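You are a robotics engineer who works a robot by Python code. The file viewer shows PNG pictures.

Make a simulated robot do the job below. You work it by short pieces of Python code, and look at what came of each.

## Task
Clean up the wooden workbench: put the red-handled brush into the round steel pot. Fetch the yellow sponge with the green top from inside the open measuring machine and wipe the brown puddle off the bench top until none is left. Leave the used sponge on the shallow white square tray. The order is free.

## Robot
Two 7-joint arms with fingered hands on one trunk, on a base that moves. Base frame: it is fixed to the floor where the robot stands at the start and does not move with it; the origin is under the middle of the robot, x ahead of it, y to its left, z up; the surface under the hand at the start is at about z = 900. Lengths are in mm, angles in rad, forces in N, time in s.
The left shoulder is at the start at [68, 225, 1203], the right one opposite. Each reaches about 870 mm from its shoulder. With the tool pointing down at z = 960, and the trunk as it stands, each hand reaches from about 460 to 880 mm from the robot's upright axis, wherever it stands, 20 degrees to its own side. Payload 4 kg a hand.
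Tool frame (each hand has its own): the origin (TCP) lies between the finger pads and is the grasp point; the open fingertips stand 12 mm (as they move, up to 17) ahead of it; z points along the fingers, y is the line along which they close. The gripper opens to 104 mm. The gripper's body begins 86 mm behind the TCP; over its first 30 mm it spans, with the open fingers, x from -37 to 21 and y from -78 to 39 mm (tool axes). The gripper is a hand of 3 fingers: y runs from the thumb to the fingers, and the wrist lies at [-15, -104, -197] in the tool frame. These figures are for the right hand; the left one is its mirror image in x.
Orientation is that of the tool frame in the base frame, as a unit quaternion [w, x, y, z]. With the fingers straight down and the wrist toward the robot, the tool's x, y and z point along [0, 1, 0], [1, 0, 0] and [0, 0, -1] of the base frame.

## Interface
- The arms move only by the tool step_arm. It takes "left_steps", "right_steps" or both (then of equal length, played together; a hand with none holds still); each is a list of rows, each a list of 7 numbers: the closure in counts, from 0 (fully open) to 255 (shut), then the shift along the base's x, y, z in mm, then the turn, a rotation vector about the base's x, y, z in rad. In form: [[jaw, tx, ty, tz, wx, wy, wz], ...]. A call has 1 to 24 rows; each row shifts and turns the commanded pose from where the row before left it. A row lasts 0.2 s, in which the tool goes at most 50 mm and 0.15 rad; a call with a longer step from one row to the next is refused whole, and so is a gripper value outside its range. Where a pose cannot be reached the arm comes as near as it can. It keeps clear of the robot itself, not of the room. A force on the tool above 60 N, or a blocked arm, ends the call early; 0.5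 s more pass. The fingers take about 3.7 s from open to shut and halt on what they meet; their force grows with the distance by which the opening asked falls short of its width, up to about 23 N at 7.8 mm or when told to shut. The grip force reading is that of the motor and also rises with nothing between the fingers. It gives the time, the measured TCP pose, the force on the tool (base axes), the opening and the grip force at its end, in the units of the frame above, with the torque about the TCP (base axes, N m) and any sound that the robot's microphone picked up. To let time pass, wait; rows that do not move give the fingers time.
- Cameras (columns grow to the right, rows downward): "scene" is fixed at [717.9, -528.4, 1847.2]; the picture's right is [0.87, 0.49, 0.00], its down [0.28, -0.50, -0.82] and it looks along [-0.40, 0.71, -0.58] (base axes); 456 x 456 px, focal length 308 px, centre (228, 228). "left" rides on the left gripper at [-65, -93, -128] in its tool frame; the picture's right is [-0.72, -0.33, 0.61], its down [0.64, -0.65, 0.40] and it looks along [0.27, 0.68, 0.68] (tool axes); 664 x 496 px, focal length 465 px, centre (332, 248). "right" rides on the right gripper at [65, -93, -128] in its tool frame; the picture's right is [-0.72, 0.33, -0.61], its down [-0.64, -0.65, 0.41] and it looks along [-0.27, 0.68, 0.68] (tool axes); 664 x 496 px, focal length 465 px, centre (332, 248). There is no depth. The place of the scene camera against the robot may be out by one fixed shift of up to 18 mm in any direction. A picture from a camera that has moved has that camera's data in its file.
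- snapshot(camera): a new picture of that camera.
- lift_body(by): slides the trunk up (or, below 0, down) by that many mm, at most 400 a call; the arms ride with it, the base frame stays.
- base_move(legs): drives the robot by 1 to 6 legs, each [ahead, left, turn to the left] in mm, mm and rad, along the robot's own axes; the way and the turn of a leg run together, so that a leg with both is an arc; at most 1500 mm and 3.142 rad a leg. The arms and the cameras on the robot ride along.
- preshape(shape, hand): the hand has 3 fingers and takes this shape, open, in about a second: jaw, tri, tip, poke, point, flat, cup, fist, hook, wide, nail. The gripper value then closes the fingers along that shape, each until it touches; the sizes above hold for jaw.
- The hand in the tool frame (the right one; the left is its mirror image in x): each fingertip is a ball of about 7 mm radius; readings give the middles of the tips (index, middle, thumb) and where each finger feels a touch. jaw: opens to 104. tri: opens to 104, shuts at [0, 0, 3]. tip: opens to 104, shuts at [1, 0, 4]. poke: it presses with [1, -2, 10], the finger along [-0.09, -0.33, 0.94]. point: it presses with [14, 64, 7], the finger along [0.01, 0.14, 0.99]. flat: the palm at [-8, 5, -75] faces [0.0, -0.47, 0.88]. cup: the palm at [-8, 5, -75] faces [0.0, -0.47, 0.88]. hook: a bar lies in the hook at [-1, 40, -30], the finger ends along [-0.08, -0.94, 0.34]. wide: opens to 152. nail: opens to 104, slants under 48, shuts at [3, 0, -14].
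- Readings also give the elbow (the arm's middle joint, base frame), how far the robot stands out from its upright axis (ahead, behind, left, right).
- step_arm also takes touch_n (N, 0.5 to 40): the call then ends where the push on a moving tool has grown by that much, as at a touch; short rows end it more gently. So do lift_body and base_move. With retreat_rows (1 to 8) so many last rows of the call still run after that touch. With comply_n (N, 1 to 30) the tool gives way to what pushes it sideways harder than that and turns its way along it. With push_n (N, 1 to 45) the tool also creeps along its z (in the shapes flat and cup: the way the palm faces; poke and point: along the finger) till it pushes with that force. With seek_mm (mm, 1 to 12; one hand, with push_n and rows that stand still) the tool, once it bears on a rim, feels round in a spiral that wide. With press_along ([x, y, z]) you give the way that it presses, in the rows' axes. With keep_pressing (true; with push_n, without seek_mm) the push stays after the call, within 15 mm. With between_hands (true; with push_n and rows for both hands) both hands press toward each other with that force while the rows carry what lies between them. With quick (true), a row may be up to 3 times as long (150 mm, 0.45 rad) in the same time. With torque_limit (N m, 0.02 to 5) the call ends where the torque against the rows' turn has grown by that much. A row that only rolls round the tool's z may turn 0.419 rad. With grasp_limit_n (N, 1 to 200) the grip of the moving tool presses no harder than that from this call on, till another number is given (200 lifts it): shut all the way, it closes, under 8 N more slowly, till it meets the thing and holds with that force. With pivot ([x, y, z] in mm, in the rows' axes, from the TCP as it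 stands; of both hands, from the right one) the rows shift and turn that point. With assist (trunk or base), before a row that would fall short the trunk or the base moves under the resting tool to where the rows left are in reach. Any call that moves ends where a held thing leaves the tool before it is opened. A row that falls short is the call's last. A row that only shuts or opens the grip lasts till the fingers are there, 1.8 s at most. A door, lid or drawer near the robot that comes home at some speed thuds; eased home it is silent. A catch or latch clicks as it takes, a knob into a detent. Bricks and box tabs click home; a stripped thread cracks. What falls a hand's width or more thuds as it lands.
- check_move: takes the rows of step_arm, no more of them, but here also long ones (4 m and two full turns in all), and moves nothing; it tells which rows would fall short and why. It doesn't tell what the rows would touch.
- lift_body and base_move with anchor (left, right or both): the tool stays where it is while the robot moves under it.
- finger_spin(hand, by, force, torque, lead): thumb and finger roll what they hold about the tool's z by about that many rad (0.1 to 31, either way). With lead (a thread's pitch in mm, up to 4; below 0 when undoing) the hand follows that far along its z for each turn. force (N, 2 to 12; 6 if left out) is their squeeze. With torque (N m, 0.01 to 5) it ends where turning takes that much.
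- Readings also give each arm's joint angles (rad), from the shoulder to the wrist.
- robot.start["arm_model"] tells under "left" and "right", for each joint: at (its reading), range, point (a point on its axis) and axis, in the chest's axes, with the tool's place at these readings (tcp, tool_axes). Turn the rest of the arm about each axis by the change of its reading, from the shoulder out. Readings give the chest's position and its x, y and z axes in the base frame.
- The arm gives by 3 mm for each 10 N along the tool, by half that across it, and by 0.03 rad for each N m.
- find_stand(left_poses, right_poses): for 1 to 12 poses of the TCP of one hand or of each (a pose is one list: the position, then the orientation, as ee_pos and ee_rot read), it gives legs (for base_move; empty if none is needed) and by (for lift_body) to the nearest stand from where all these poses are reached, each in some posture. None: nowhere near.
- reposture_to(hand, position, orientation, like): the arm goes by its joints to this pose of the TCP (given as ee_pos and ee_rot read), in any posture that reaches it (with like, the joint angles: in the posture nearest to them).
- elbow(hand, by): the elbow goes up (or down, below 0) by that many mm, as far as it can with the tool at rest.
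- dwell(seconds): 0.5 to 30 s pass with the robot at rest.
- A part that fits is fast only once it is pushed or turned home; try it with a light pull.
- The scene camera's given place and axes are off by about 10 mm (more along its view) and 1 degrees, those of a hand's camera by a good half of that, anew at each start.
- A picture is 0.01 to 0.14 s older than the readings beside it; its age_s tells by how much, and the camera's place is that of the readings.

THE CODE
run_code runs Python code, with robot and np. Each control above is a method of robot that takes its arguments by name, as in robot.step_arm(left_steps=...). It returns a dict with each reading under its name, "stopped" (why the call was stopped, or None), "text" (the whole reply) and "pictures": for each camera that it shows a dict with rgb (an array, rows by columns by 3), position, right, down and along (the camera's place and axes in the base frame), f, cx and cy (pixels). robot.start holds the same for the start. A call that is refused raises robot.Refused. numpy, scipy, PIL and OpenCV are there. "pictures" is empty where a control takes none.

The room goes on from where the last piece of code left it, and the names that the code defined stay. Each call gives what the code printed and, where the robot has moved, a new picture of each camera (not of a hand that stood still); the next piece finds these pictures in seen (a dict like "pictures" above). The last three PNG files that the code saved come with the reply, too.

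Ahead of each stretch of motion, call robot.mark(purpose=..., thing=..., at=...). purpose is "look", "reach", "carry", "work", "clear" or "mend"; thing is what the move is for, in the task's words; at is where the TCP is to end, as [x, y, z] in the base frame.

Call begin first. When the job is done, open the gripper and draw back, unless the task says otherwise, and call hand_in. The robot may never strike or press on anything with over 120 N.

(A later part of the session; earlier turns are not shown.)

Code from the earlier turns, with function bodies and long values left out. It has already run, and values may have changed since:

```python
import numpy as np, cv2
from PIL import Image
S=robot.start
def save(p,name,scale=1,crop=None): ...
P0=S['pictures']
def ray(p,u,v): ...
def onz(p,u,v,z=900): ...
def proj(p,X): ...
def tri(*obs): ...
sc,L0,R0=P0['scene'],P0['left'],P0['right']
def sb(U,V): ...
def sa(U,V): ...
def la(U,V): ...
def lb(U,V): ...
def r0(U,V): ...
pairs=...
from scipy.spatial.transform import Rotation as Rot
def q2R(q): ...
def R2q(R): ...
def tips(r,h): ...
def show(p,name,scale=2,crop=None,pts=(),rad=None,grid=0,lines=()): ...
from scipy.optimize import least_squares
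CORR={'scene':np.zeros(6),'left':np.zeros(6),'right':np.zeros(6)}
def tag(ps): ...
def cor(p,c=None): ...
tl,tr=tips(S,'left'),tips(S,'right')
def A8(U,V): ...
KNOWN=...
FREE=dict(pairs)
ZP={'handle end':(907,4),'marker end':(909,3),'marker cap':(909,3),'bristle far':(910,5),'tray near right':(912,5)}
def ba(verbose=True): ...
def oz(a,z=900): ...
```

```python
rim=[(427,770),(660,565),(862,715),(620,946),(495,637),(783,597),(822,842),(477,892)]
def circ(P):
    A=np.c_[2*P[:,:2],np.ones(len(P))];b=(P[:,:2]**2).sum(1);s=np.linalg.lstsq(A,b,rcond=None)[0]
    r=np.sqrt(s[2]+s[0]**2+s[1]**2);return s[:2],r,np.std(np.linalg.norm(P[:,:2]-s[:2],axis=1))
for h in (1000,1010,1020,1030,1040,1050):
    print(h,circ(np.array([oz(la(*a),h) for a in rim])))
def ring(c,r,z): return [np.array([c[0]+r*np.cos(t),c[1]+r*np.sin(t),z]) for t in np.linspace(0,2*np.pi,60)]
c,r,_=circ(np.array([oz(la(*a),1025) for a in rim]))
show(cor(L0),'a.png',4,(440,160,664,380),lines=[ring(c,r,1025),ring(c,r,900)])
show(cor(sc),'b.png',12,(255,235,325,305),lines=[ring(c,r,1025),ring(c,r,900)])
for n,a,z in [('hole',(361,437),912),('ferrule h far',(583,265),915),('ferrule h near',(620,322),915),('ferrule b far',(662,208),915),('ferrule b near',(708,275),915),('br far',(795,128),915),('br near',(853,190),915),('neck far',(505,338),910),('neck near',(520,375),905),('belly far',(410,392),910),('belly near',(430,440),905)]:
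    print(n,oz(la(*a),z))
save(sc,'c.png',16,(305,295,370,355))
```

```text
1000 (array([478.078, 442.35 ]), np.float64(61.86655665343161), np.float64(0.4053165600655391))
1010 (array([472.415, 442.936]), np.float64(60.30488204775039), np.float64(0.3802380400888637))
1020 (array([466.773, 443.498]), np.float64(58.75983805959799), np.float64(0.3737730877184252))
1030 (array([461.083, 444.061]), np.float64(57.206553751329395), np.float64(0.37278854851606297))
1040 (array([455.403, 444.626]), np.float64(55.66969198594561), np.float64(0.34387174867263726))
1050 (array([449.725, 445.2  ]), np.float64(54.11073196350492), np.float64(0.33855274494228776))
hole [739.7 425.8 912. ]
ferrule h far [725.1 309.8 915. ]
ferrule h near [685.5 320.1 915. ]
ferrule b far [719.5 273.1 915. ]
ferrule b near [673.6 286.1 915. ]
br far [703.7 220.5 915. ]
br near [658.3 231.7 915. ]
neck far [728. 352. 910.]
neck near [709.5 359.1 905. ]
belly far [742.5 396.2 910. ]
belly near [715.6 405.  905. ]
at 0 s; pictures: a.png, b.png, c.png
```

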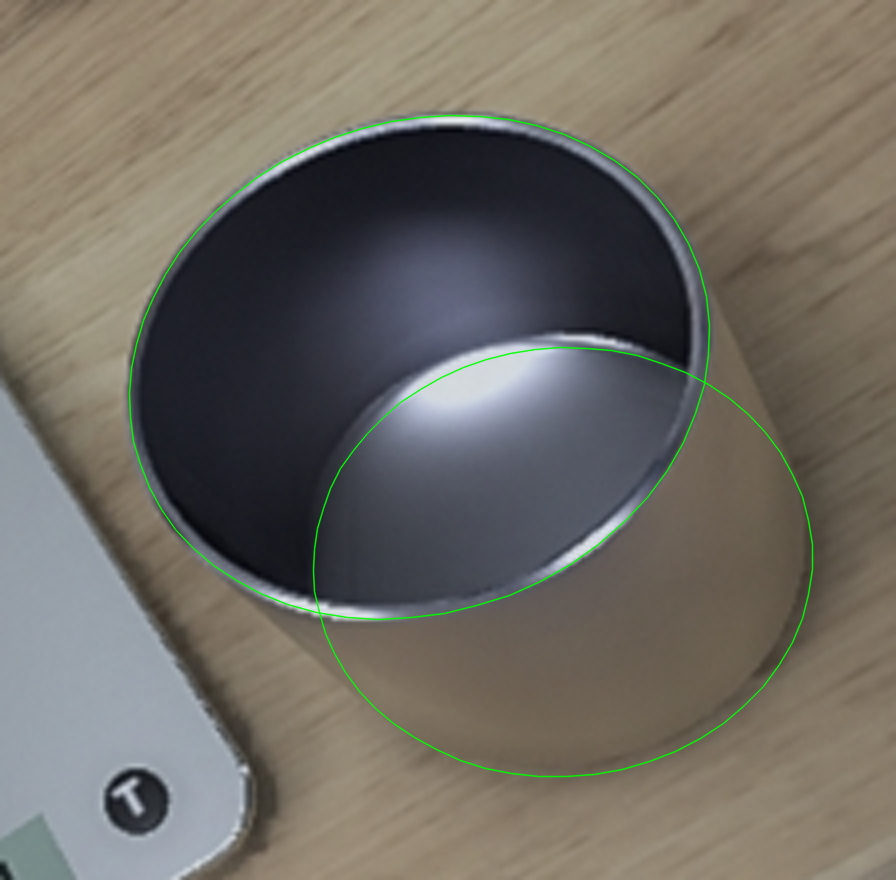

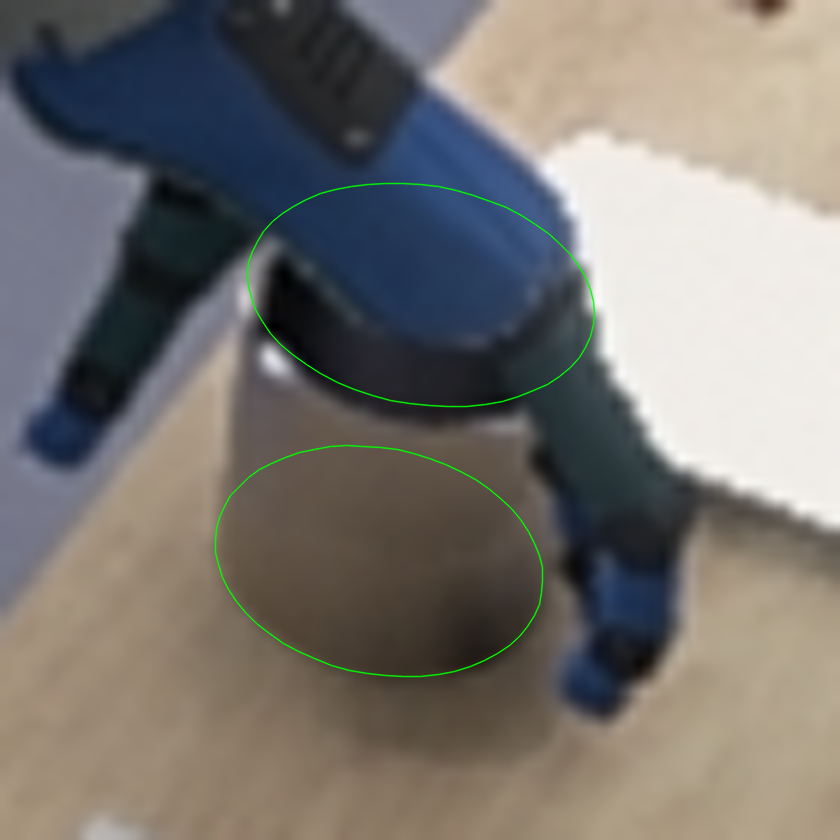

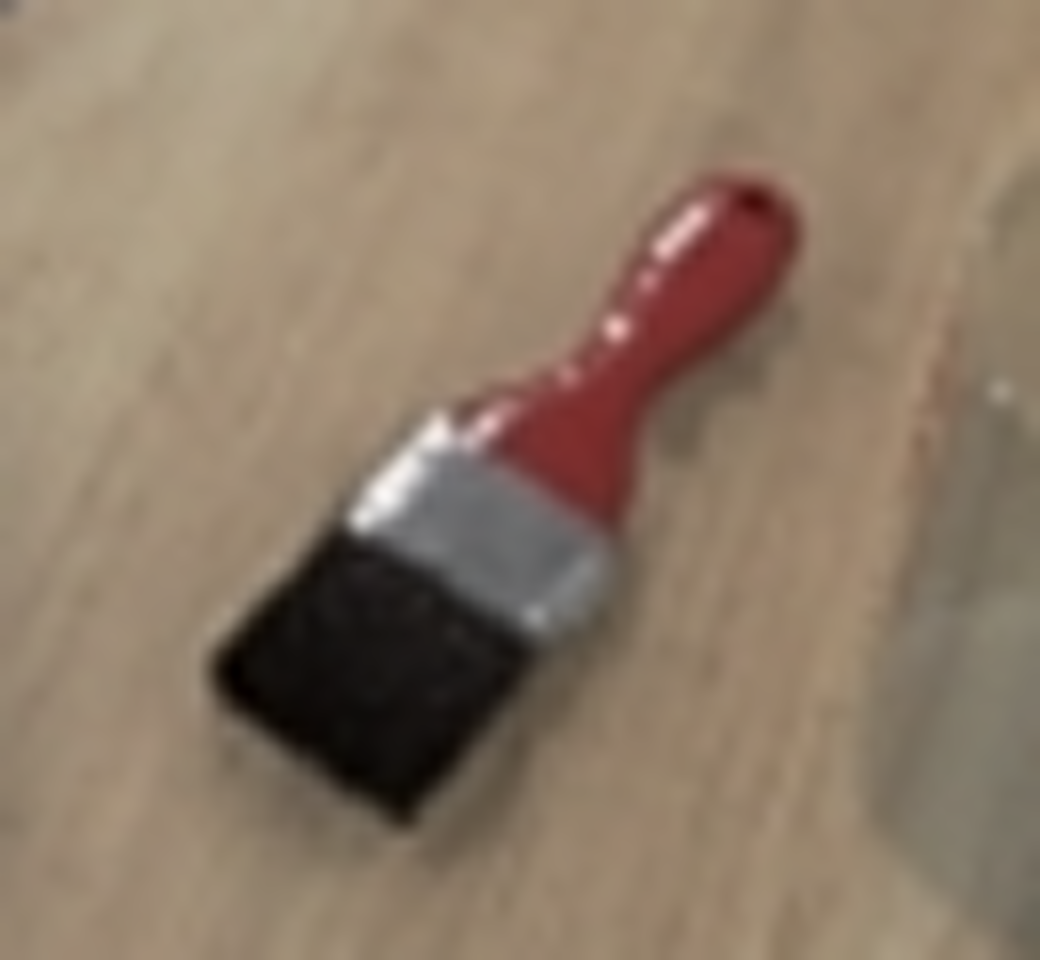

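```python
ims=[robot.snapshot(camera='scene')['pictures']['scene']['rgb'].astype(float) for i in range(4)]
scm=dict(sc);scm['rgb']=np.mean(ims+[sc['rgb']],axis=0)
th=-0.055;E=np.array([[np.cos(th),np.sin(th),0],[-np.sin(th),np.cos(th),0],[0,0,1]])
def onpl(a,n,d):
    o,v=ray(cor(a[0]),a[1],a[2]);n=np.array(n);return o+v*(d-o@n)/(v@n)
for n,a,z in [('rear right floor',(1070,852),0),('foot',(265,1008),0),('cab door bl',(210,972),100),('extinguisher wall floor',(1080,845),0)]:
    print(n,oz(sa(*a),z),E@oz(sa(*a),z))
save(scm,'a.png',10,(0,90,125,215))
save(scm,'b.png',8,(90,80,240,230))
save(scm,'c.png',24,(50,120,95,160))
```

```text
rear right floor [-1471.6  2964.      0. ] [-1632.313  2878.621     0.   ]
foot [-2660.9  1244.8     0. ] [-2725.306  1096.642     0.   ]
cab door bl [-2739.1  1193.1   100. ] [-2800.546  1040.721   100.   ]
extinguisher wall floor [-1472.  3020.     0.] [-1635.79   2934.514     0.   ]
at 0 s; pictures: a.png, b.png, c.png
```

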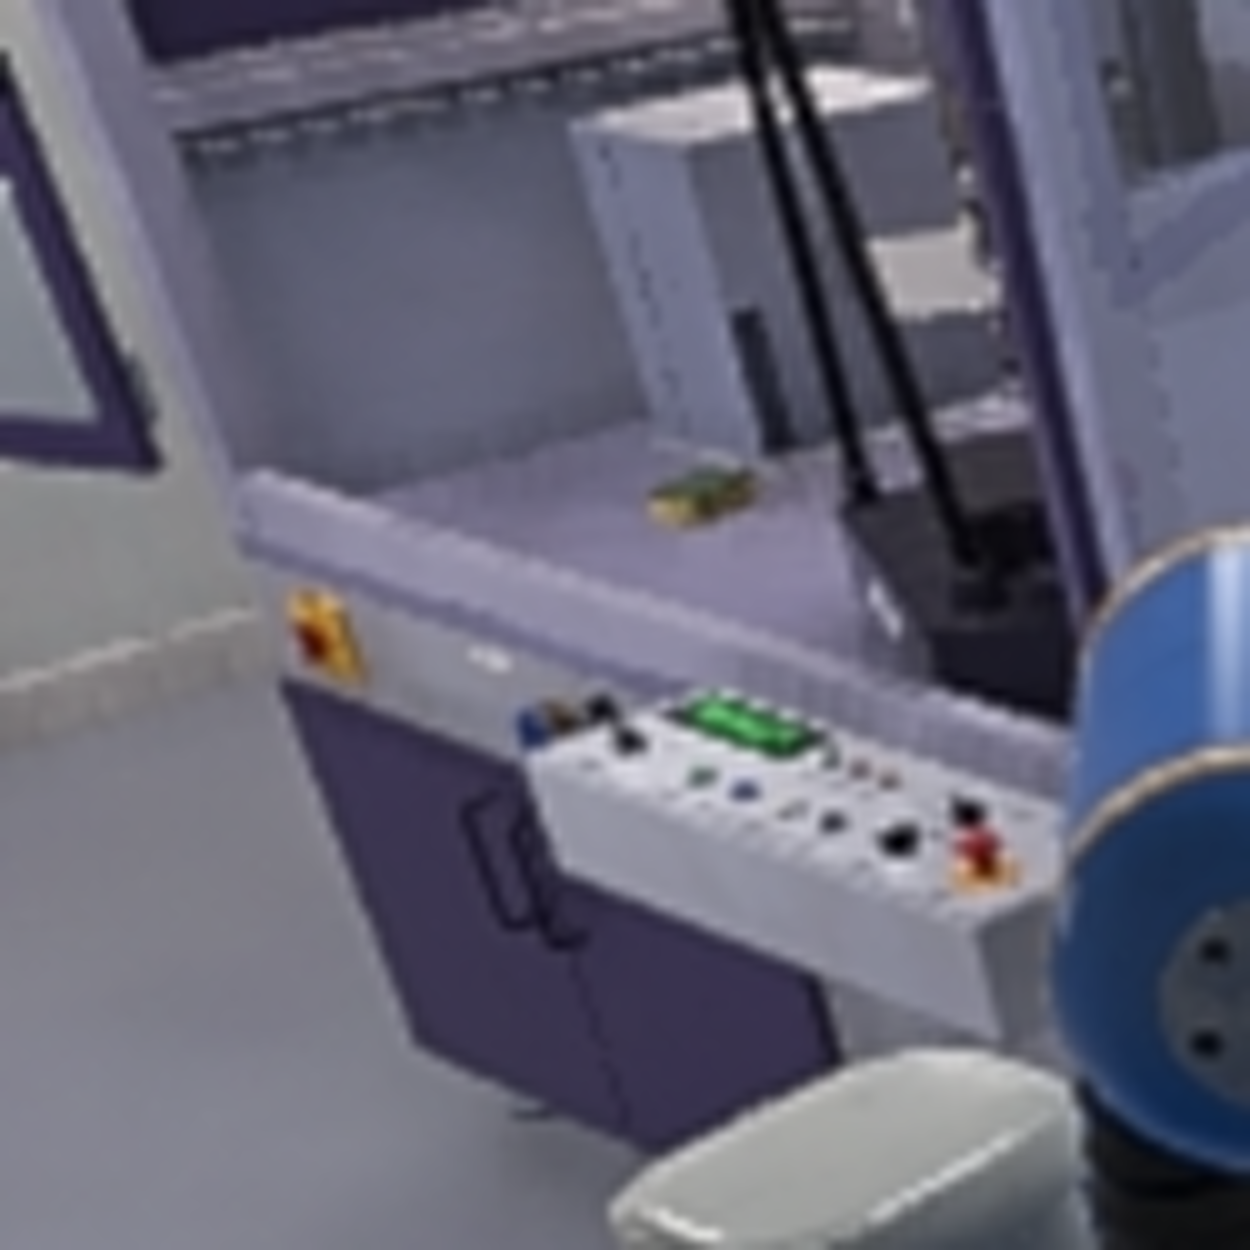

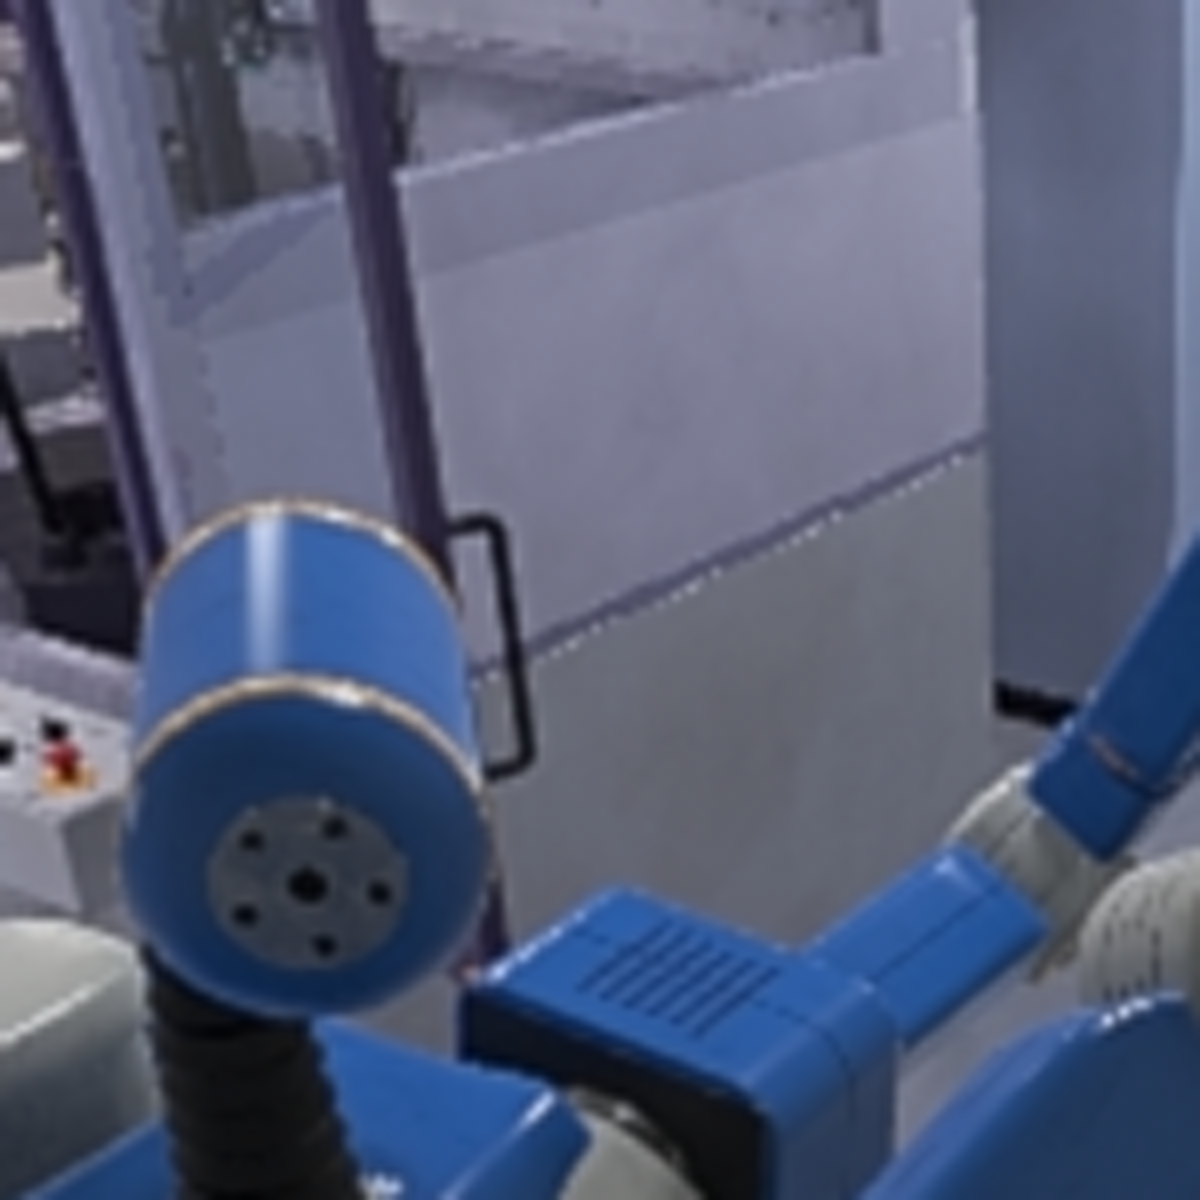

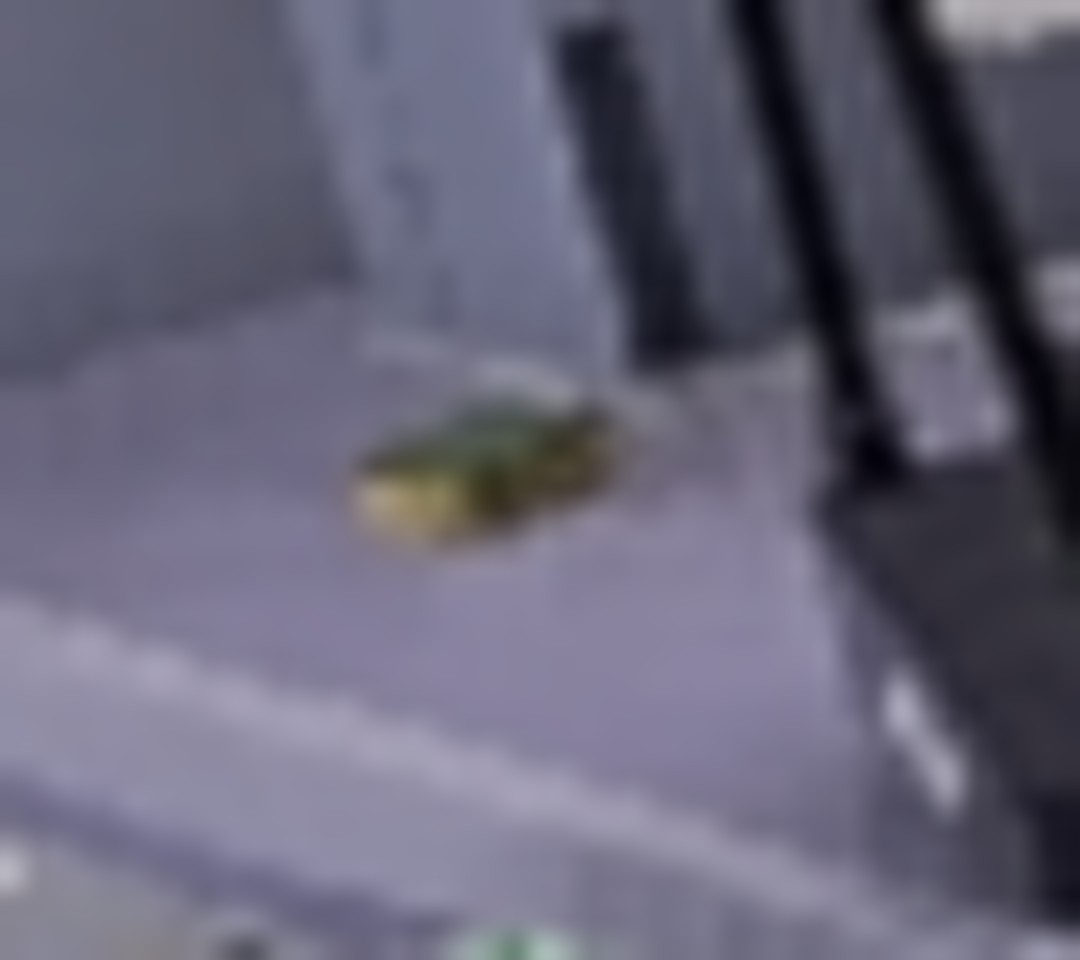

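```python
def a10(U,V): return (sc,U/10,90+V/10)
def b8(U,V): return (sc,90+U/8,80+V/8)
for yf in (1000,1080):
    print('front',yf)
    for n,a in [('top corner',sa(420,25)),('door hinge top',sa(388,80)),('sill left top',a10(255,470)),('sill right top',a10(1060,725)),('seam left',a10(243,545)),('seam mid',a10(660,700)),('cab tl',a10(280,680)),('cab bl',a10(415,1040)),('cab tr',a10(820,980)),('lintel l',sa(0,105)),('lintel r',sa(385,112)),('desk back l',a10(690,690)),('desk back r',a10(1055,805))]:
        X=onpl(a,E[1],yf);print('  ',n,(E@X).round(),X.round())
    xr=(E@onpl(sa(420,25),E[1],yf))[0]
    for n,a in [('seam rear',b8(985,440)),('seam front',b8(480,672)),('top rear',sa(1048,45))]:
        X=onpl(a,E[0],xr);print('  ',n,(E@X).round(),X.round())
for z in (750,800,850):
    print('door bottom free',z,oz(b8(500,950),z),'sponge',oz((sc,50+480/24,120+440/24),z+30),E@oz((sc,50+480/24,120+440/24),z+30))
```

```text
front 1000
   top corner [-1244.  1000.  1884.] [-1187.  1067.  1884.]
   door hinge top [-1330.  1000.  1828.] [-1273.  1072.  1828.]
   sill left top [-2591.  1000.   827.] [-2532.  1141.   827.]
   sill right top [-1390.  1000.   835.] [-1333.  1075.   835.]
   seam left [-2675.  1000.   734.] [-2616.  1146.   734.]
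   seam mid [-1982.  1000.   723.] [-1924.  1107.   723.]
   cab tl [-2707.  1000.   582.] [-2647.  1147.   582.]
   cab bl [-2714.  1000.   150.] [-2655.  1148.   150.]
   cab tr [-1854.  1000.   469.] [-1796.  1100.   469.]
   lintel l [-2307.  1000.  1790.] [-2248.  1125.  1790.]
   lintel r [-1351.  1000.  1794.] [-1294.  1073.  1794.]
   desk back l [-1926.  1000.   745.] [-1868.  1104.   745.]
   desk back r [-1422.  1000.   756.] [-1365.  1077.   756.]
   seam rear [-1244.  2327.   730.] [-1114.  2392.   730.]
   seam front [-1244.  1338.   736.] [-1169.  1405.   736.]
   top rear [-1244.  2316.  1880.] [-1115.  2381.  1880.]
front 1080
   top corner [-1351.  1080.  1886.] [-1290.  1153.  1886.]
   door hinge top [-1442.  1080.  1827.] [-1381.  1158.  1827.]
   sill left top [-2771.  1080.   772.] [-2707.  1231.   772.]
   sill right top [-1505.  1080.   780.] [-1443.  1161.   780.]
   seam left [-2860.  1080.   674.] [-2796.  1236.   674.]
   seam mid [-2129.  1080.   662.] [-2066.  1195.   662.]
   cab tl [-2893.  1080.   514.] [-2829.  1237.   514.]
   cab bl [-2901.  1080.    58.] [-2837.  1238.    58.]
   cab tr [-1994.  1080.   395.] [-1932.  1188.   395.]
   lintel l [-2472.  1080.  1787.] [-2409.  1214.  1787.]
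   lintel r [-1464.  1080.  1792.] [-1403.  1159.  1792.]
   desk back l [-2070.  1080.   686.] [-2008.  1192.   686.]
   desk back r [-1539.  1080.   697.] [-1477.  1163.   697.]
   seam rear [-1351.  2479.   669.] [-1213.  2550.   669.]
   seam front [-1351.  1437.   676.] [-1270.  1509.   676.]
   top rear [-1351.  2467.  1882.] [-1214.  2538.  1882.]
door bottom free 750 [-709.3  909.1  750. ] sponge [-2250.5  1422.8   780. ] [-2325.312  1296.933   780.   ]
door bottom free 800 [-644.3  843.8  800. ] sponge [-2111.1  1331.6   830. ] [-2181.109  1213.534   830.   ]
door bottom free 850 [-579.3  778.6  850. ] sponge [-1971.8  1240.4   880. ] [-2037.006  1130.13    880.   ]
at 0 s; pictures: none, as the robot has not moved
```

```python
def R2(a): return np.array([[np.cos(a),-np.sin(a)],[np.sin(a),np.cos(a)]])
def legs_to(cur,wps):
    out=[];c=np.array(cur,float)
    for w in wps:
        w=np.array(w,float);ph=w[2]-c[2]
        v=R2(-c[2]-ph/2)@(w[:2]-c[:2])/np.sinc(ph/2/np.pi)
        out.append([float(v[0]),float(v[1]),float(ph)]);c=w
    return out
last=S
def base(): return np.array(last['robot x, y, heading'])
robot.mark(purpose='reach',thing='yellow sponge with the green top',at=[-2300,1450,770])
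last=robot.base_move(legs=legs_to(base(),[(-300,0,0.45)]))
print(base(),last['stopped'])
if last['stopped'] is None and abs(base()[1])<30:
    last=robot.base_move(legs=legs_to(base(),[(-620,-10,1.3),(-1000,50,2.1)]))
print(last['text'])
```

```text
[-301.2      2.3      0.444] None
time_s: 8.0
left_ee_pos: [-1631.4, 70.3, 1270.8]
left_ee_rot: [0.003, -0.267, 0.964, 0.0]
left_wrist_force: [0.0, 0.0, 0.1]
left_wrist_torque: [0.06, -0.03, 0.05]
left_gripper_width: 103.9
left_finger_force: 0.1
left_shape: jaw
left_fingertips: [[-6.4, 57.3, 3.4], [10.8, 58.9, 3.3], [-0.1, -59.6, 2.1]]
left_joint angles: [-0.12, 1.475, 1.124, 1.77, 1.597, -1.937, 0.103]
left_elbow: [-1499.5, -175.6, 1194.5]
right_ee_pos: [-1306.0, 514.3, 1313.3]
right_ee_rot: [0.002, -0.266, 0.964, 0.0]
right_wrist_force: [-0.4, 0.2, -0.2]
right_wrist_torque: [0.0, -0.05, 0.0]
right_gripper_width: 103.8
right_finger_force: 0.1
right_shape: jaw
right_fingertips: [[5.6, 58.5, 2.9], [-10.9, 58.5, 3.6], [0.0, -58.8, 1.5]]
right_joint angles: [1.944, 0.686, -1.023, 1.48, -1.766, 1.765, -1.965]
right_elbow: [-950.7, 506.0, 1381.6]
trunk travel left (down, up): [-618.0, 322.0]
robot x, y, heading: [-992.7, 46.7, 2.108]
stands out: [637.0, 332.0, 618.0, 338.0]
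chest position: [-998.6, 47.6, 1201.4]
chest axes: [[-0.5118, 0.8591, -0.002], [-0.8591, -0.5118, -0.0036], [-0.0041, -0.0001, 1.0]]
at 8 s; pictures: scene, right, left
```

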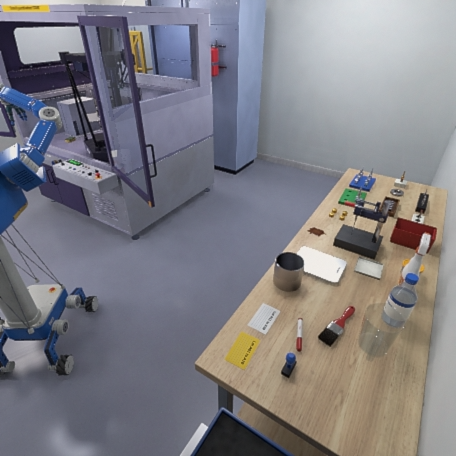

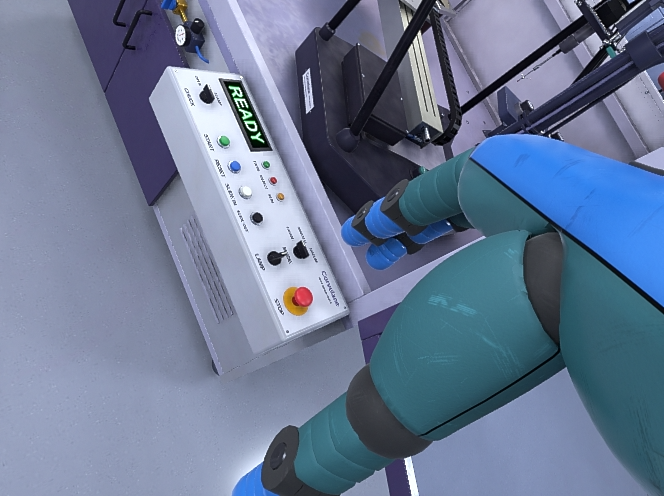

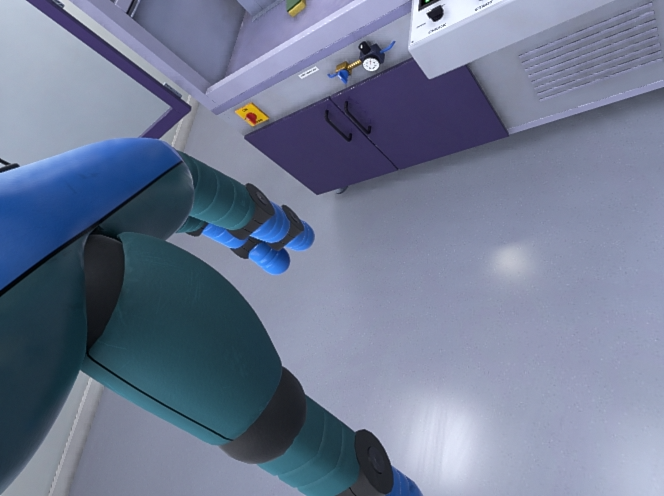

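```python
P1=tag(dict(seen));r1=last
save(P1['left'],'a.png',4,(120,0,460,220))
save(P1['right'],'b.png',3,(100,0,520,400))
save(P1['scene'],'c.png',7,(0,80,180,250))
```

```text
at 8 s; pictures: a.png, b.png, c.png
```

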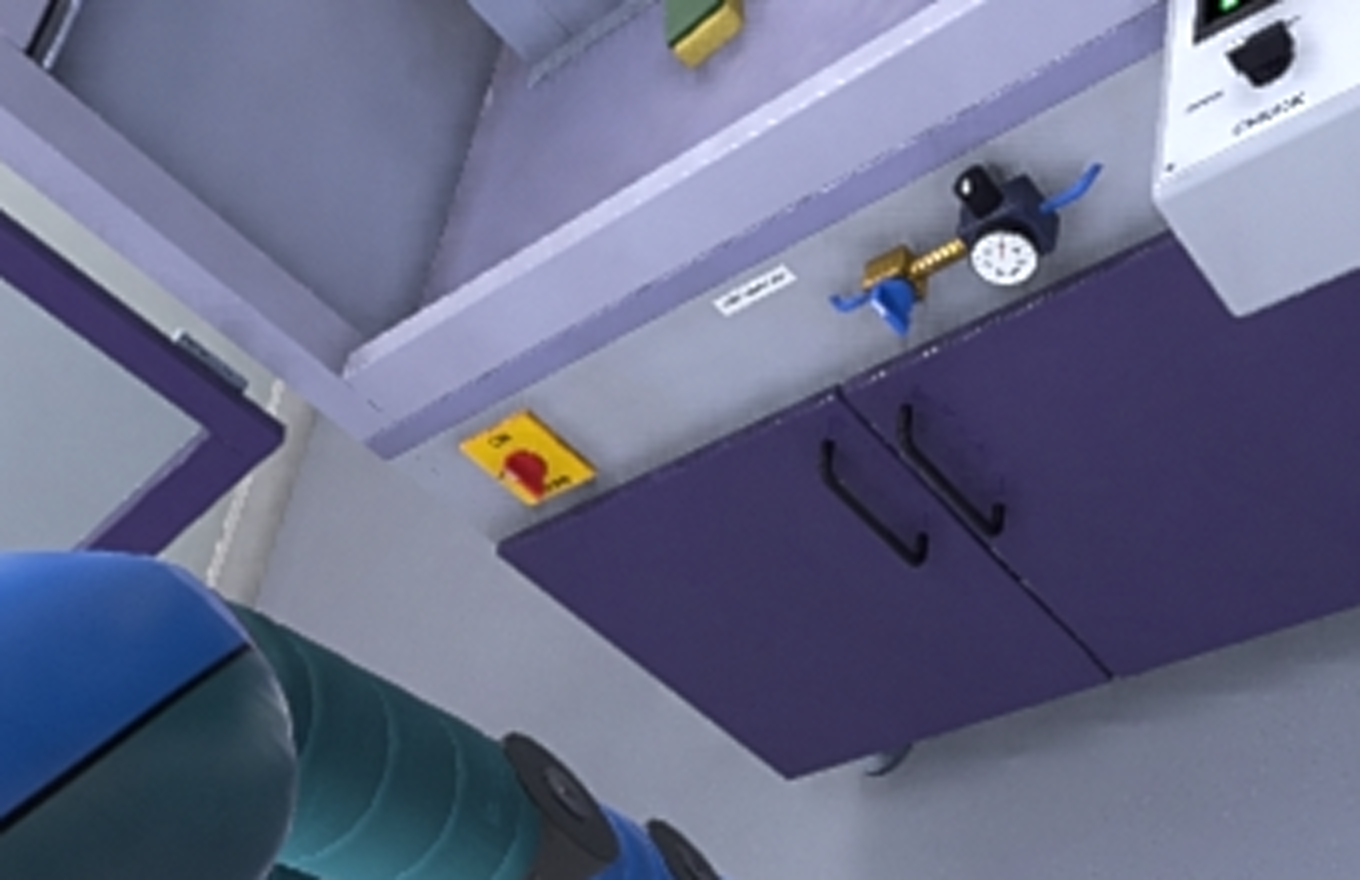

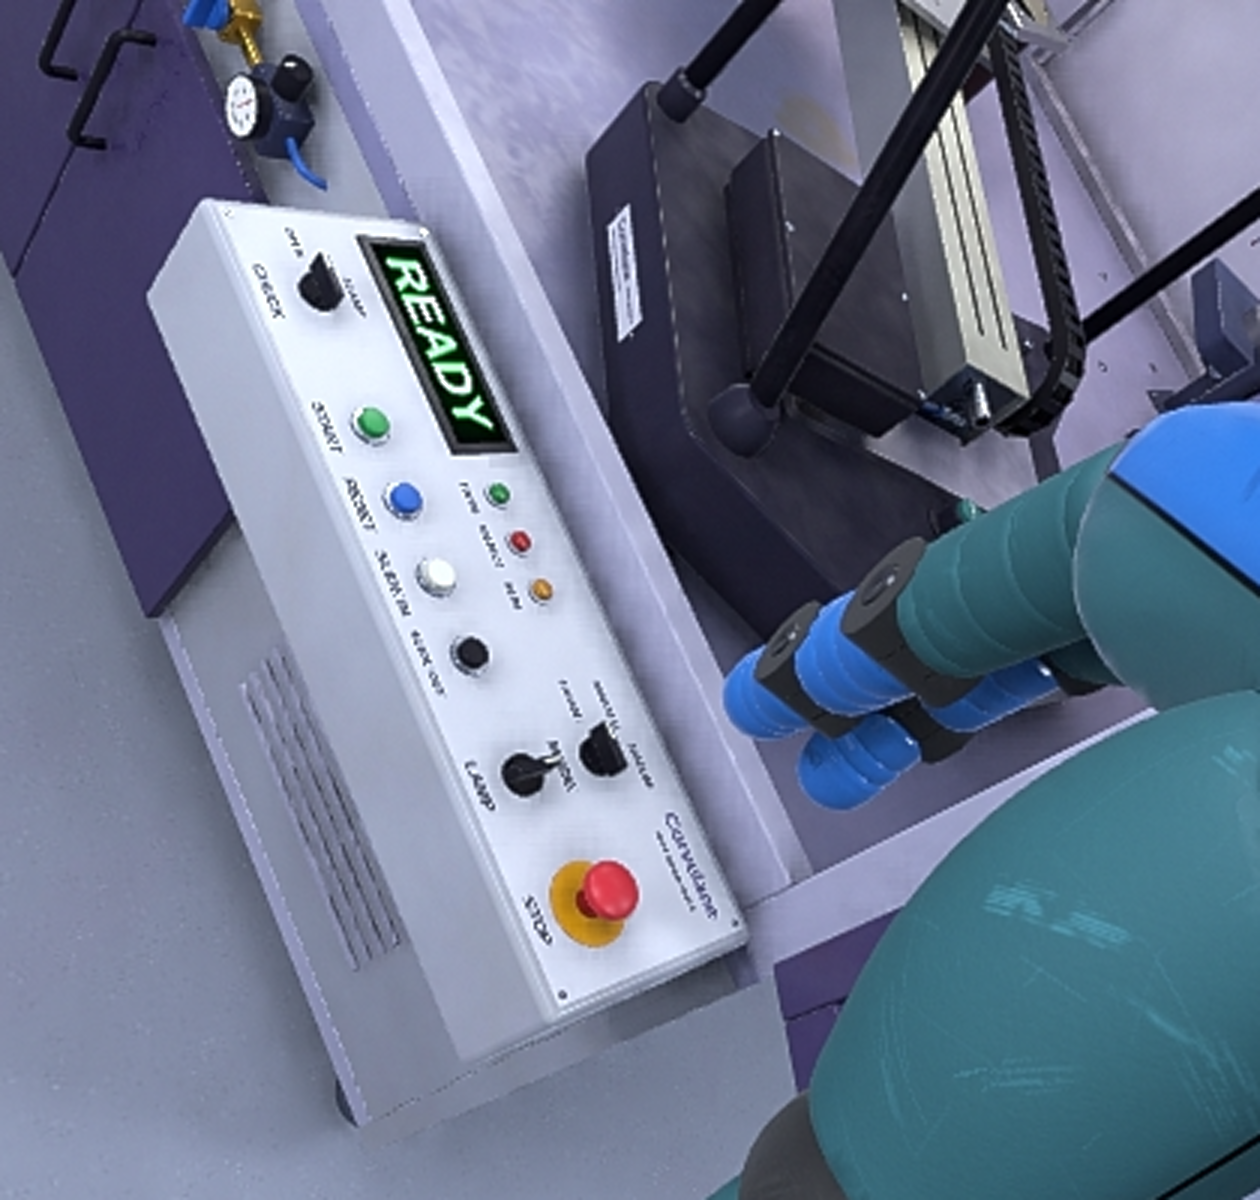

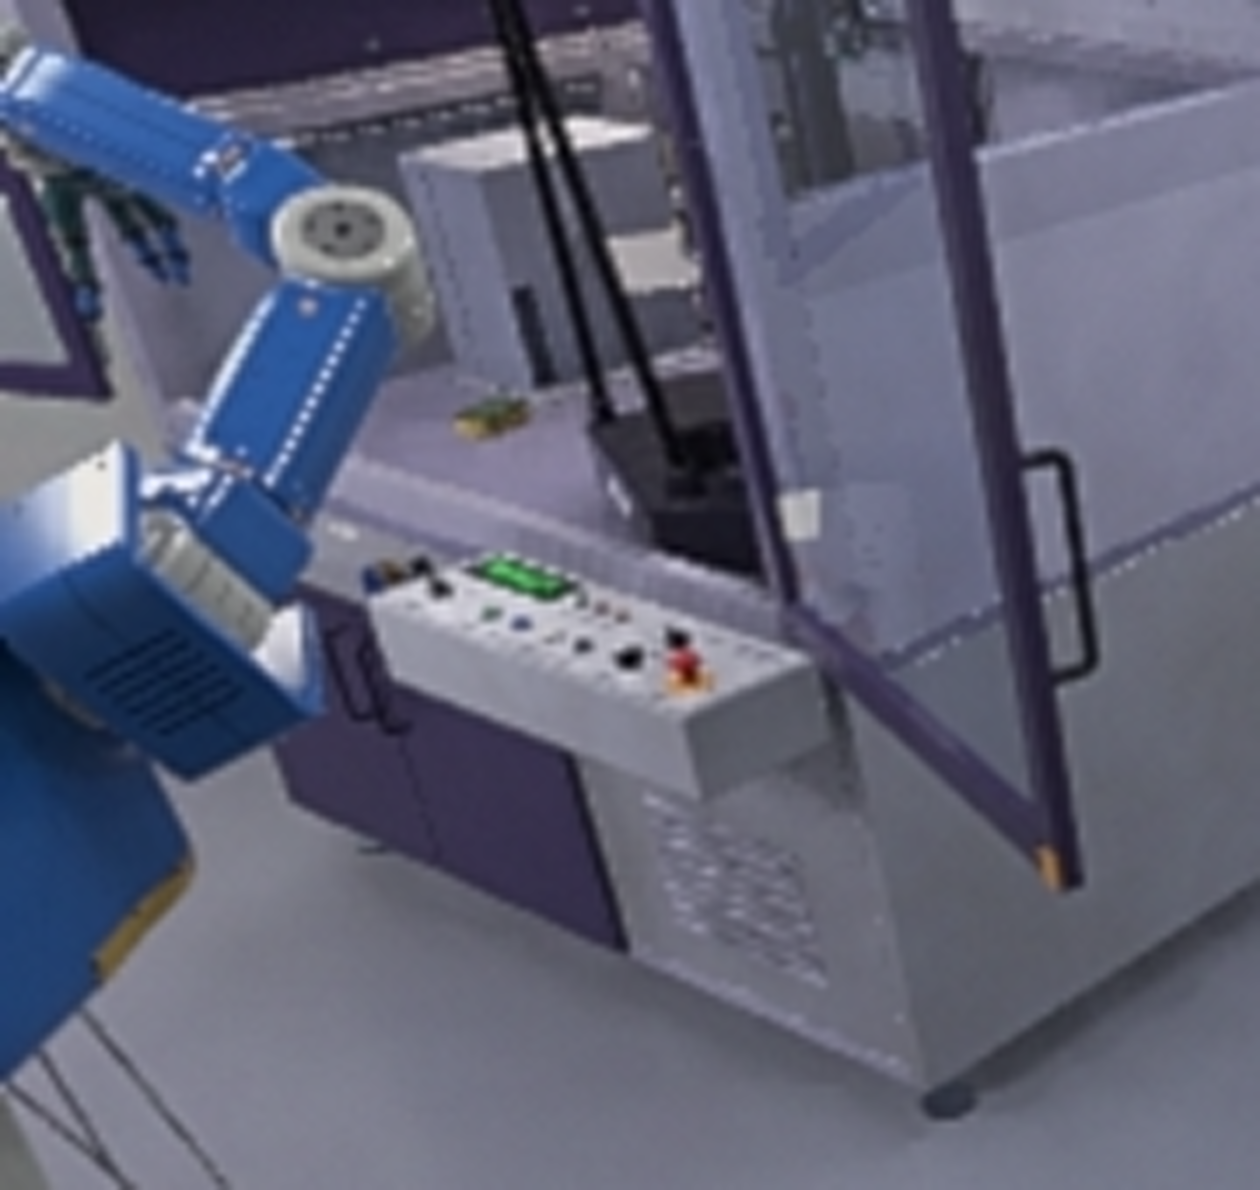

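```python
L1,R1,S1=P1['left'],P1['right'],P1['scene']
def l1(U,V): return (L1,120+U/4,V/4)
def rr1(U,V): return (R1,100+U/3,V/3)
def s1(U,V): return (S1,U/7,80+V/7)
def s24(U,V): return (sc,50+U/24,120+V/24)
t=tips(r1,'right')
KNOWN+=[(t[2],s1(89,313),0.8)]
FREE.update({
'desk tl':(l1(1158,192),rr1(205,203),s1(368,600)),
'desk bl':(l1(1238,317),rr1(148,293),s1(395,675)),
'cab br':((L1,510,135.5),rr1(148,616),s1(622,950)),
'cab bm':(l1(1112,677),rr1(14,277),s1(441,864)),
'cab bl':(l1(788,778),s1(292,797)),
'cab tl':(l1(499,548),a10(280,682)),
'gauge':(l1(1004,257),rr1(241,105)),
'blue btn':(rr1(405,497),s1(521,623)),
'green btn':(rr1(372,422),s1(491,613)),
'black btn':(rr1(472,653),s1(583,645)),
'estop':(rr1(611,888),s1(683,660)),
'desk tr':(rr1(555,1015),s1(686,718)),
'main switch':(l1(524,474),a10(312,642)),
'ldoor corner':(l1(283,440),a10(160,470)),
'sill left':(l1(352,362),a10(255,475)),
'sponge near face':(l1(708,36),s24(412,502)),
'rod left foot':(rr1(680,100),a10(862,492)),
'rod right foot':(rr1(742,420),a10(975,580)),
'block tl':(rr1(648,85),a10(842,512)),
})
PT=ba()
for n in list(PT)[11:]: print(n,(E@PT[n]).round())
```

```text
cost 9.668314757709805 {'scene': array([ 0.019, -4.918, 14.645,  0.011,  0.004, -0.001]), 'left': array([ 2.26 , -0.905, -0.604,  0.009,  0.004,  0.001]), 'right': array([ 0.928, -0.227, -3.895, -0.   , -0.001, -0.   ])}
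handle end [739.8 434.1 907. ] [[0.3, -0.2], [0.3, 0.1]]
bristle far [707.  216.7 910.8] [[0.1, -0.0], [0.1, 0.1]]
bristle near [660.1 229.6 912.2] [[-0.5, 0.2], [-0.4, -0.1]]
marker end [582.  274.9 910. ] [[0.5, 0.0], [0.3, 0.2]]
tray near right [702.  651.1 908.6] [[-0.9, 0.3], [-0.8, -0.4]]
tray far right [811.4 652.2 908.6] [[0.2, -0.2], [0.3, 0.1]]
tray near left [708.2 761.4 907.1] [[0.1, -0.2], [0.2, 0.1]]
stamp top [610.   67.5 974.9] [[0.3, -0.1], [-0.0, 0.2]]
marker cap [619.7 144.6 909.3] [[0.1, 0.1], [-0.1, 0.1]]
bottle cap [ 883.4  452.3 1114.7] [[-0.3, 0.4], [-0.5, -0.1]]
scale corner [663.8 691.7 907. ] [[0.3, -0.3], [0.4, 0.1]]
desk tl [-1910.1   967.1   730.6] [[0.4, 0.3], [0.2, -0.3], [0.0, -0.2]]
desk bl [-1915.5   968.2   621.2] [[-0.2, -0.1], [0.2, 0.2], [-0.3, 0.2]]
cab br [-1872.5  1138.4   117.1] [[-0.5, -0.1], [0.2, 0.6], [-0.2, 0.1]]
cab bm [-2299.2  1157.5   128.5] [[0.5, -0.3], [-0.0, -0.6], [-0.0, 0.4]]
cab bl [-2727.9  1192.1   117.9] [[-0.1, -0.3], [-0.1, 0.3]]
cab tl [-2729.9  1198.1   558.5] [[0.2, 0.3], [0.1, -0.3]]
gauge [-2093.6  1124.    632.5] [[0.2, 0.1], [0.1, -0.2]]
blue btn [-1666.   1006.2   736.9] [[-0.1, 0.0], [0.1, -0.1]]
green btn [-1726.3  1009.8   736.1] [[-0.1, 0.0], [0.1, -0.2]]
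black btn [-1545.3   998.8   737. ] [[-0.0, 0.0], [0.0, -0.1]]
estop [-1360.6   996.2   761.3] [[-0.1, 0.0], [0.1, -0.1]]
desk tr [-1304.3   939.8   724.4] [[-0.1, 0.0], [0.1, -0.2]]
main switch [-2626.   1190.8   622.8] [[0.0, 0.0], [0.0, -0.0]]
ldoor corner [-2766.3  1175.5   783. ] [[-0.2, -0.3], [-0.0, 0.4]]
sill left [-2690.7  1229.6   779.3] [[0.0, 0.0], [0.0, -0.0]]
sponge near face [-2346.8  1454.1   733.5] [[-0.0, -0.0], [-0.0, 0.1]]
rod left foot [-1962.4  1409.4   831.3] [[-0.1, 0.0], [0.0, -0.1]]
rod right foot [-1645.3  1265.6   834.4] [[0.5, -0.2], [-0.3, 1.1]]
block tl [-1996.8  1408.6   809.5] [[-0.3, 0.1], [0.2, -0.5]]
[[-0.2, -0.1], [-0.5, 0.1], [0.2, 0.3], [-0.3, -0.2], [1.6, 0.8], [-1.3, -1.1], [0.6, -0.1], [-0.3, -0.3], [0.5, -0.6]]
desk tl [-1960.   861.   731.]
desk bl [-1966.   861.   621.]
cab br [-1932.  1034.   117.]
cab bm [-2359.  1029.   128.]
cab bl [-2789.  1040.   118.]
cab tl [-2792.  1046.   558.]
gauge [-2152.  1007.   632.]
blue btn [-1719.   913.   737.]
green btn [-1779.   913.   736.]
black btn [-1598.   912.   737.]
estop [-1413.   920.   761.]
desk tr [-1354.   867.   724.]
main switch [-2688.  1045.   623.]
ldoor corner [-2827.  1022.   783.]
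sill left [-2754.  1080.   779.]
sponge near face [-2423.  1323.   734.]
rod left foot [-2037.  1299.   831.]
rod right foot [-1712.  1173.   834.]
block tl [-2071.  1297.   809.]
at 8 s; pictures: none, as the robot has not moved
```

```python
def rm(a,z): return (E@oz(a,z)).round()
print('ldoor',rm(l1(283,440),783),rm(l1(160,553),783))
print('box foot',rm(a10(652,437),720),rm(a10(760,458),720),rm(l1(530,65),720),rm(l1(630,0),720))
print('left wall foot',rm(l1(497,60),720),rm(l1(420,305),720),rm(a10(370,495),720))
yb=rm(a10(760,458),720)[1]
for a in [a10(570,125),a10(688,143)]: print('box top',(E@onpl(a,E[1],yb)).round())
print('sponge top',[rm(s24(*a),750) for a in [(355,465),(470,480),(615,410),(500,395)]],[rm(l1(*a),750) for a in [(668,42),(724,0),(664,0)]],[rm(l1(*a),720) for a in [(694,68),(743,28)]])
for a,y in [(sa(305,265),1299),(sa(325,265),1173)]: print('rod top',(E@onpl(a,E[1],y)).round())
print('rdoor',oz(s1(1070,885),783),oz(s1(795,630),783))
print('foot',oz(s1(948,1105),0))
AM=S['arm_model']
def fk(h,q):
    m=AM[h];R=np.eye(3);t=np.zeros(3);pts=[]
    for i in range(7):
        p=np.array(m['point'][i]);a=np.array(m['axis'][i]);a=a/np.linalg.norm(a)
        pts.append(R@p+t)
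        Ri=Rot.from_rotvec(a*(q[i]-m['at'][i])).as_matrix()
        t=R@(p-Ri@p)+t;R=R@Ri
    return R@np.array(m['tcp'])+t,R@np.array(m['tool_axes']).T,np.array(pts)
def ik(h,X,Rt,q0,w=0.02):
    rg=np.array(AM[h]['range']);q0=np.clip(q0,rg[:,0]+.021,rg[:,1]-.021)
    def f(q):
        p,R,_=fk(h,q);return np.r_[(p-X)/10,Rot.from_matrix(R@Rt.T).as_rotvec()*30,(q-q0)*w]
    s=least_squares(f,q0,bounds=(rg[:,0]+.02,rg[:,1]-.02));return s.x,np.linalg.norm(s.fun[:6])
def Rz(a): return Rot.from_rotvec([0,0,a]).as_matrix()
RD=np.array([[0,1,0],[1,0,0],[0,0,-1.]])
print(fk('left',last['left_joint angles']))
save(P1['scene'],'a.png',4,(0,80,180,400))
```

```text
ldoor [-2824.  1019.   783.] [-2987.   957.   783.]
box foot [-2700.  1483.   720.] [-2533.  1503.   720.] [-2712.  1499.   720.] [-2572.  1493.   720.]
left wall foot [-2777.  1552.   720.] [-2779.  1214.   720.] [-2779.  1197.   720.]
box top [-2713.  1503.  1052.]
box top [-2502.  1503.  1060.]
sponge top [array([-2442.,  1313.,   750.]), array([-2382.,  1329.,   750.]), array([-2411.,  1422.,   750.]), array([-2473.,  1407.,   750.])] [array([-2453.,  1318.,   750.]), array([-2391.,  1326.,   750.]), array([-2474.,  1387.,   750.])] [array([-2450.,  1316.,   720.]), array([-2396.,  1329.,   720.])]
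rod top [-2073.  1299.  1568.]
rod top [-1821.  1173.  1590.]
rdoor [-596.8  792.1  783. ] [-1268.4  1086.8   783. ]
foot [-1307.1  1196.9     0. ]
(array([340.847, 527.793,  73.484]), array([[-0.001,  1.   ,  0.001],
       [ 1.   ,  0.001,  0.002],
       [ 0.002,  0.001, -1.   ]]), array([[ 67.6  , 152.5  ,   1.3  ],
       [ 65.102, 222.4  ,   1.6  ],
       [ 60.712, 317.907,  -7.132],
       [ 66.198, 543.802,  -2.209],
       [121.804, 563.652,  86.751],
       [236.15 , 542.455, 270.587],
       [269.357, 542.527, 226.717]]))
at 8 s; pictures: a.png
```

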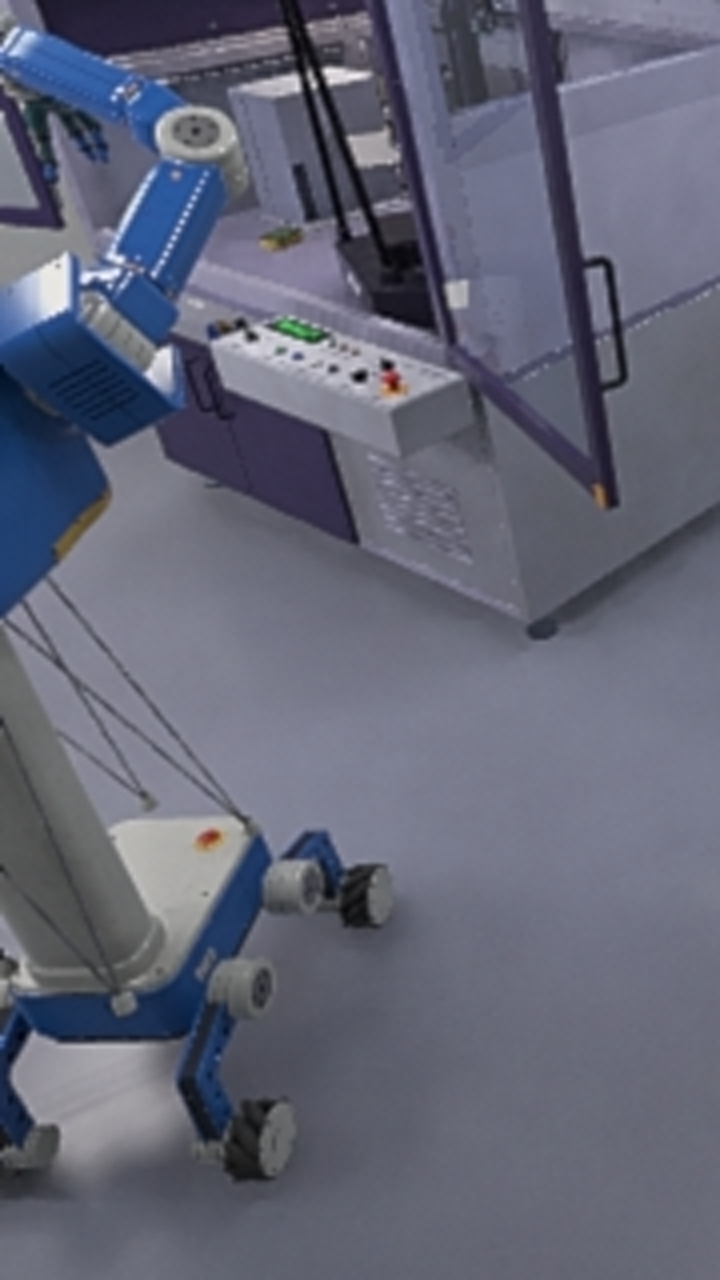

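```python
b=base()
for a in [(S1,95.25,303.75),(S1,69.25,365)]:
    X=oz(a,62);print('wheel',R2(-b[2])@(X[:2]-b[:2]))
def ortho(p,x0,x1,y0,y1,z,res,Emat=np.eye(3)):
    p=cor(p);xs=np.arange(x0,x1,res)+res/2;ys=np.arange(y1,y0,-res)-res/2
    G=np.stack(list(np.meshgrid(xs,ys))+[np.full((len(ys),len(xs)),z)],-1)@Emat-p['position']
    a=G@p['along'];u=p['cx']+p['f']*(G@p['right'])/a-.5;v=p['cy']+p['f']*(G@p['down'])/a-.5
    u[a<=0]=-10
    return cv2.remap(np.asarray(p['rgb']).astype(np.uint8),u.astype(np.float32),v.astype(np.float32),cv2.INTER_CUBIC)
def grid(im,x0,x1,y0,y1,res,st):
    im=im.copy();o=im.copy()
    for x in range(int(np.ceil(x0/st)*st),int(x1),st):
        u=int((x-x0)/res);cv2.line(o,(u,0),(u,im.shape[0]),(255,255,0),1)
    for y in range(int(np.ceil(y0/st)*st),int(y1),st):
        v=int((y1-y)/res);cv2.line(o,(0,v),(im.shape[1],v),(255,255,0),1)
    im=cv2.addWeighted(im,.65,o,.35,0)
    for x in range(int(np.ceil(x0/st)*st),int(x1),st): cv2.putText(im,str(x),(int((x-x0)/res)+2,12),0,.4,(255,60,60),1)
    for y in range(int(np.ceil(y0/st)*st),int(y1),st): cv2.putText(im,str(y),(2,int((y1-y)/res)-2),0,.4,(255,60,60),1)
    return im
bx=(-4500,-500,-1000,1500)
Image.fromarray(np.vstack([grid(ortho(p,*bx,0,5,E),*bx,5,500) for p in (L1,S1)])).save('a.png')
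for x0,y0,h in [(-2540,600,0.055),(-2520,580,0.17),(-2480,560,0.26)]:
    q=np.array(last['left_joint angles']);p0,Ra,_=fk('left',q)
    Xt=Rz(-h)@(np.array([-2436,1366,738.])-[x0,y0,1201]);ya=0.244-h
    Xm=Xt+[0,0,170]
    for s in np.linspace(0,1,15): q,e=ik('left',p0+(Xm-p0)*s,Rz(ya*s)@RD,q)
    for s in np.linspace(0,1,8): q,e=ik('left',Xm+(Xt-Xm)*s,Rz(ya)@RD,q)
    pts=fk('left',q)[2]
    print(x0,y0,h,q,e,'elbow',Rz(h)@pts[3]+[x0,y0,1201])
```

```text
wheel [ 241.077 -229.377]
wheel [-248.657 -229.477]
-2540 600 0.055 [-0.295  0.668  1.198  0.953  1.114 -1.292 -1.279] 4.847363826696804e-06 elbow [-2575.59   1038.75    978.534]
-2520 580 0.17 [-0.194  0.768  1.035  0.835  1.16  -1.256 -1.312] 6.507432924560333e-06 elbow [-2572.571  1040.773   993.119]
-2480 560 0.26 [-0.083  0.877  0.941  0.627  1.201 -1.247 -1.434] 1.2852127487366546e-05 elbow [-2544.058  1044.432  1016.627]
at 8 s; pictures: a.png
```

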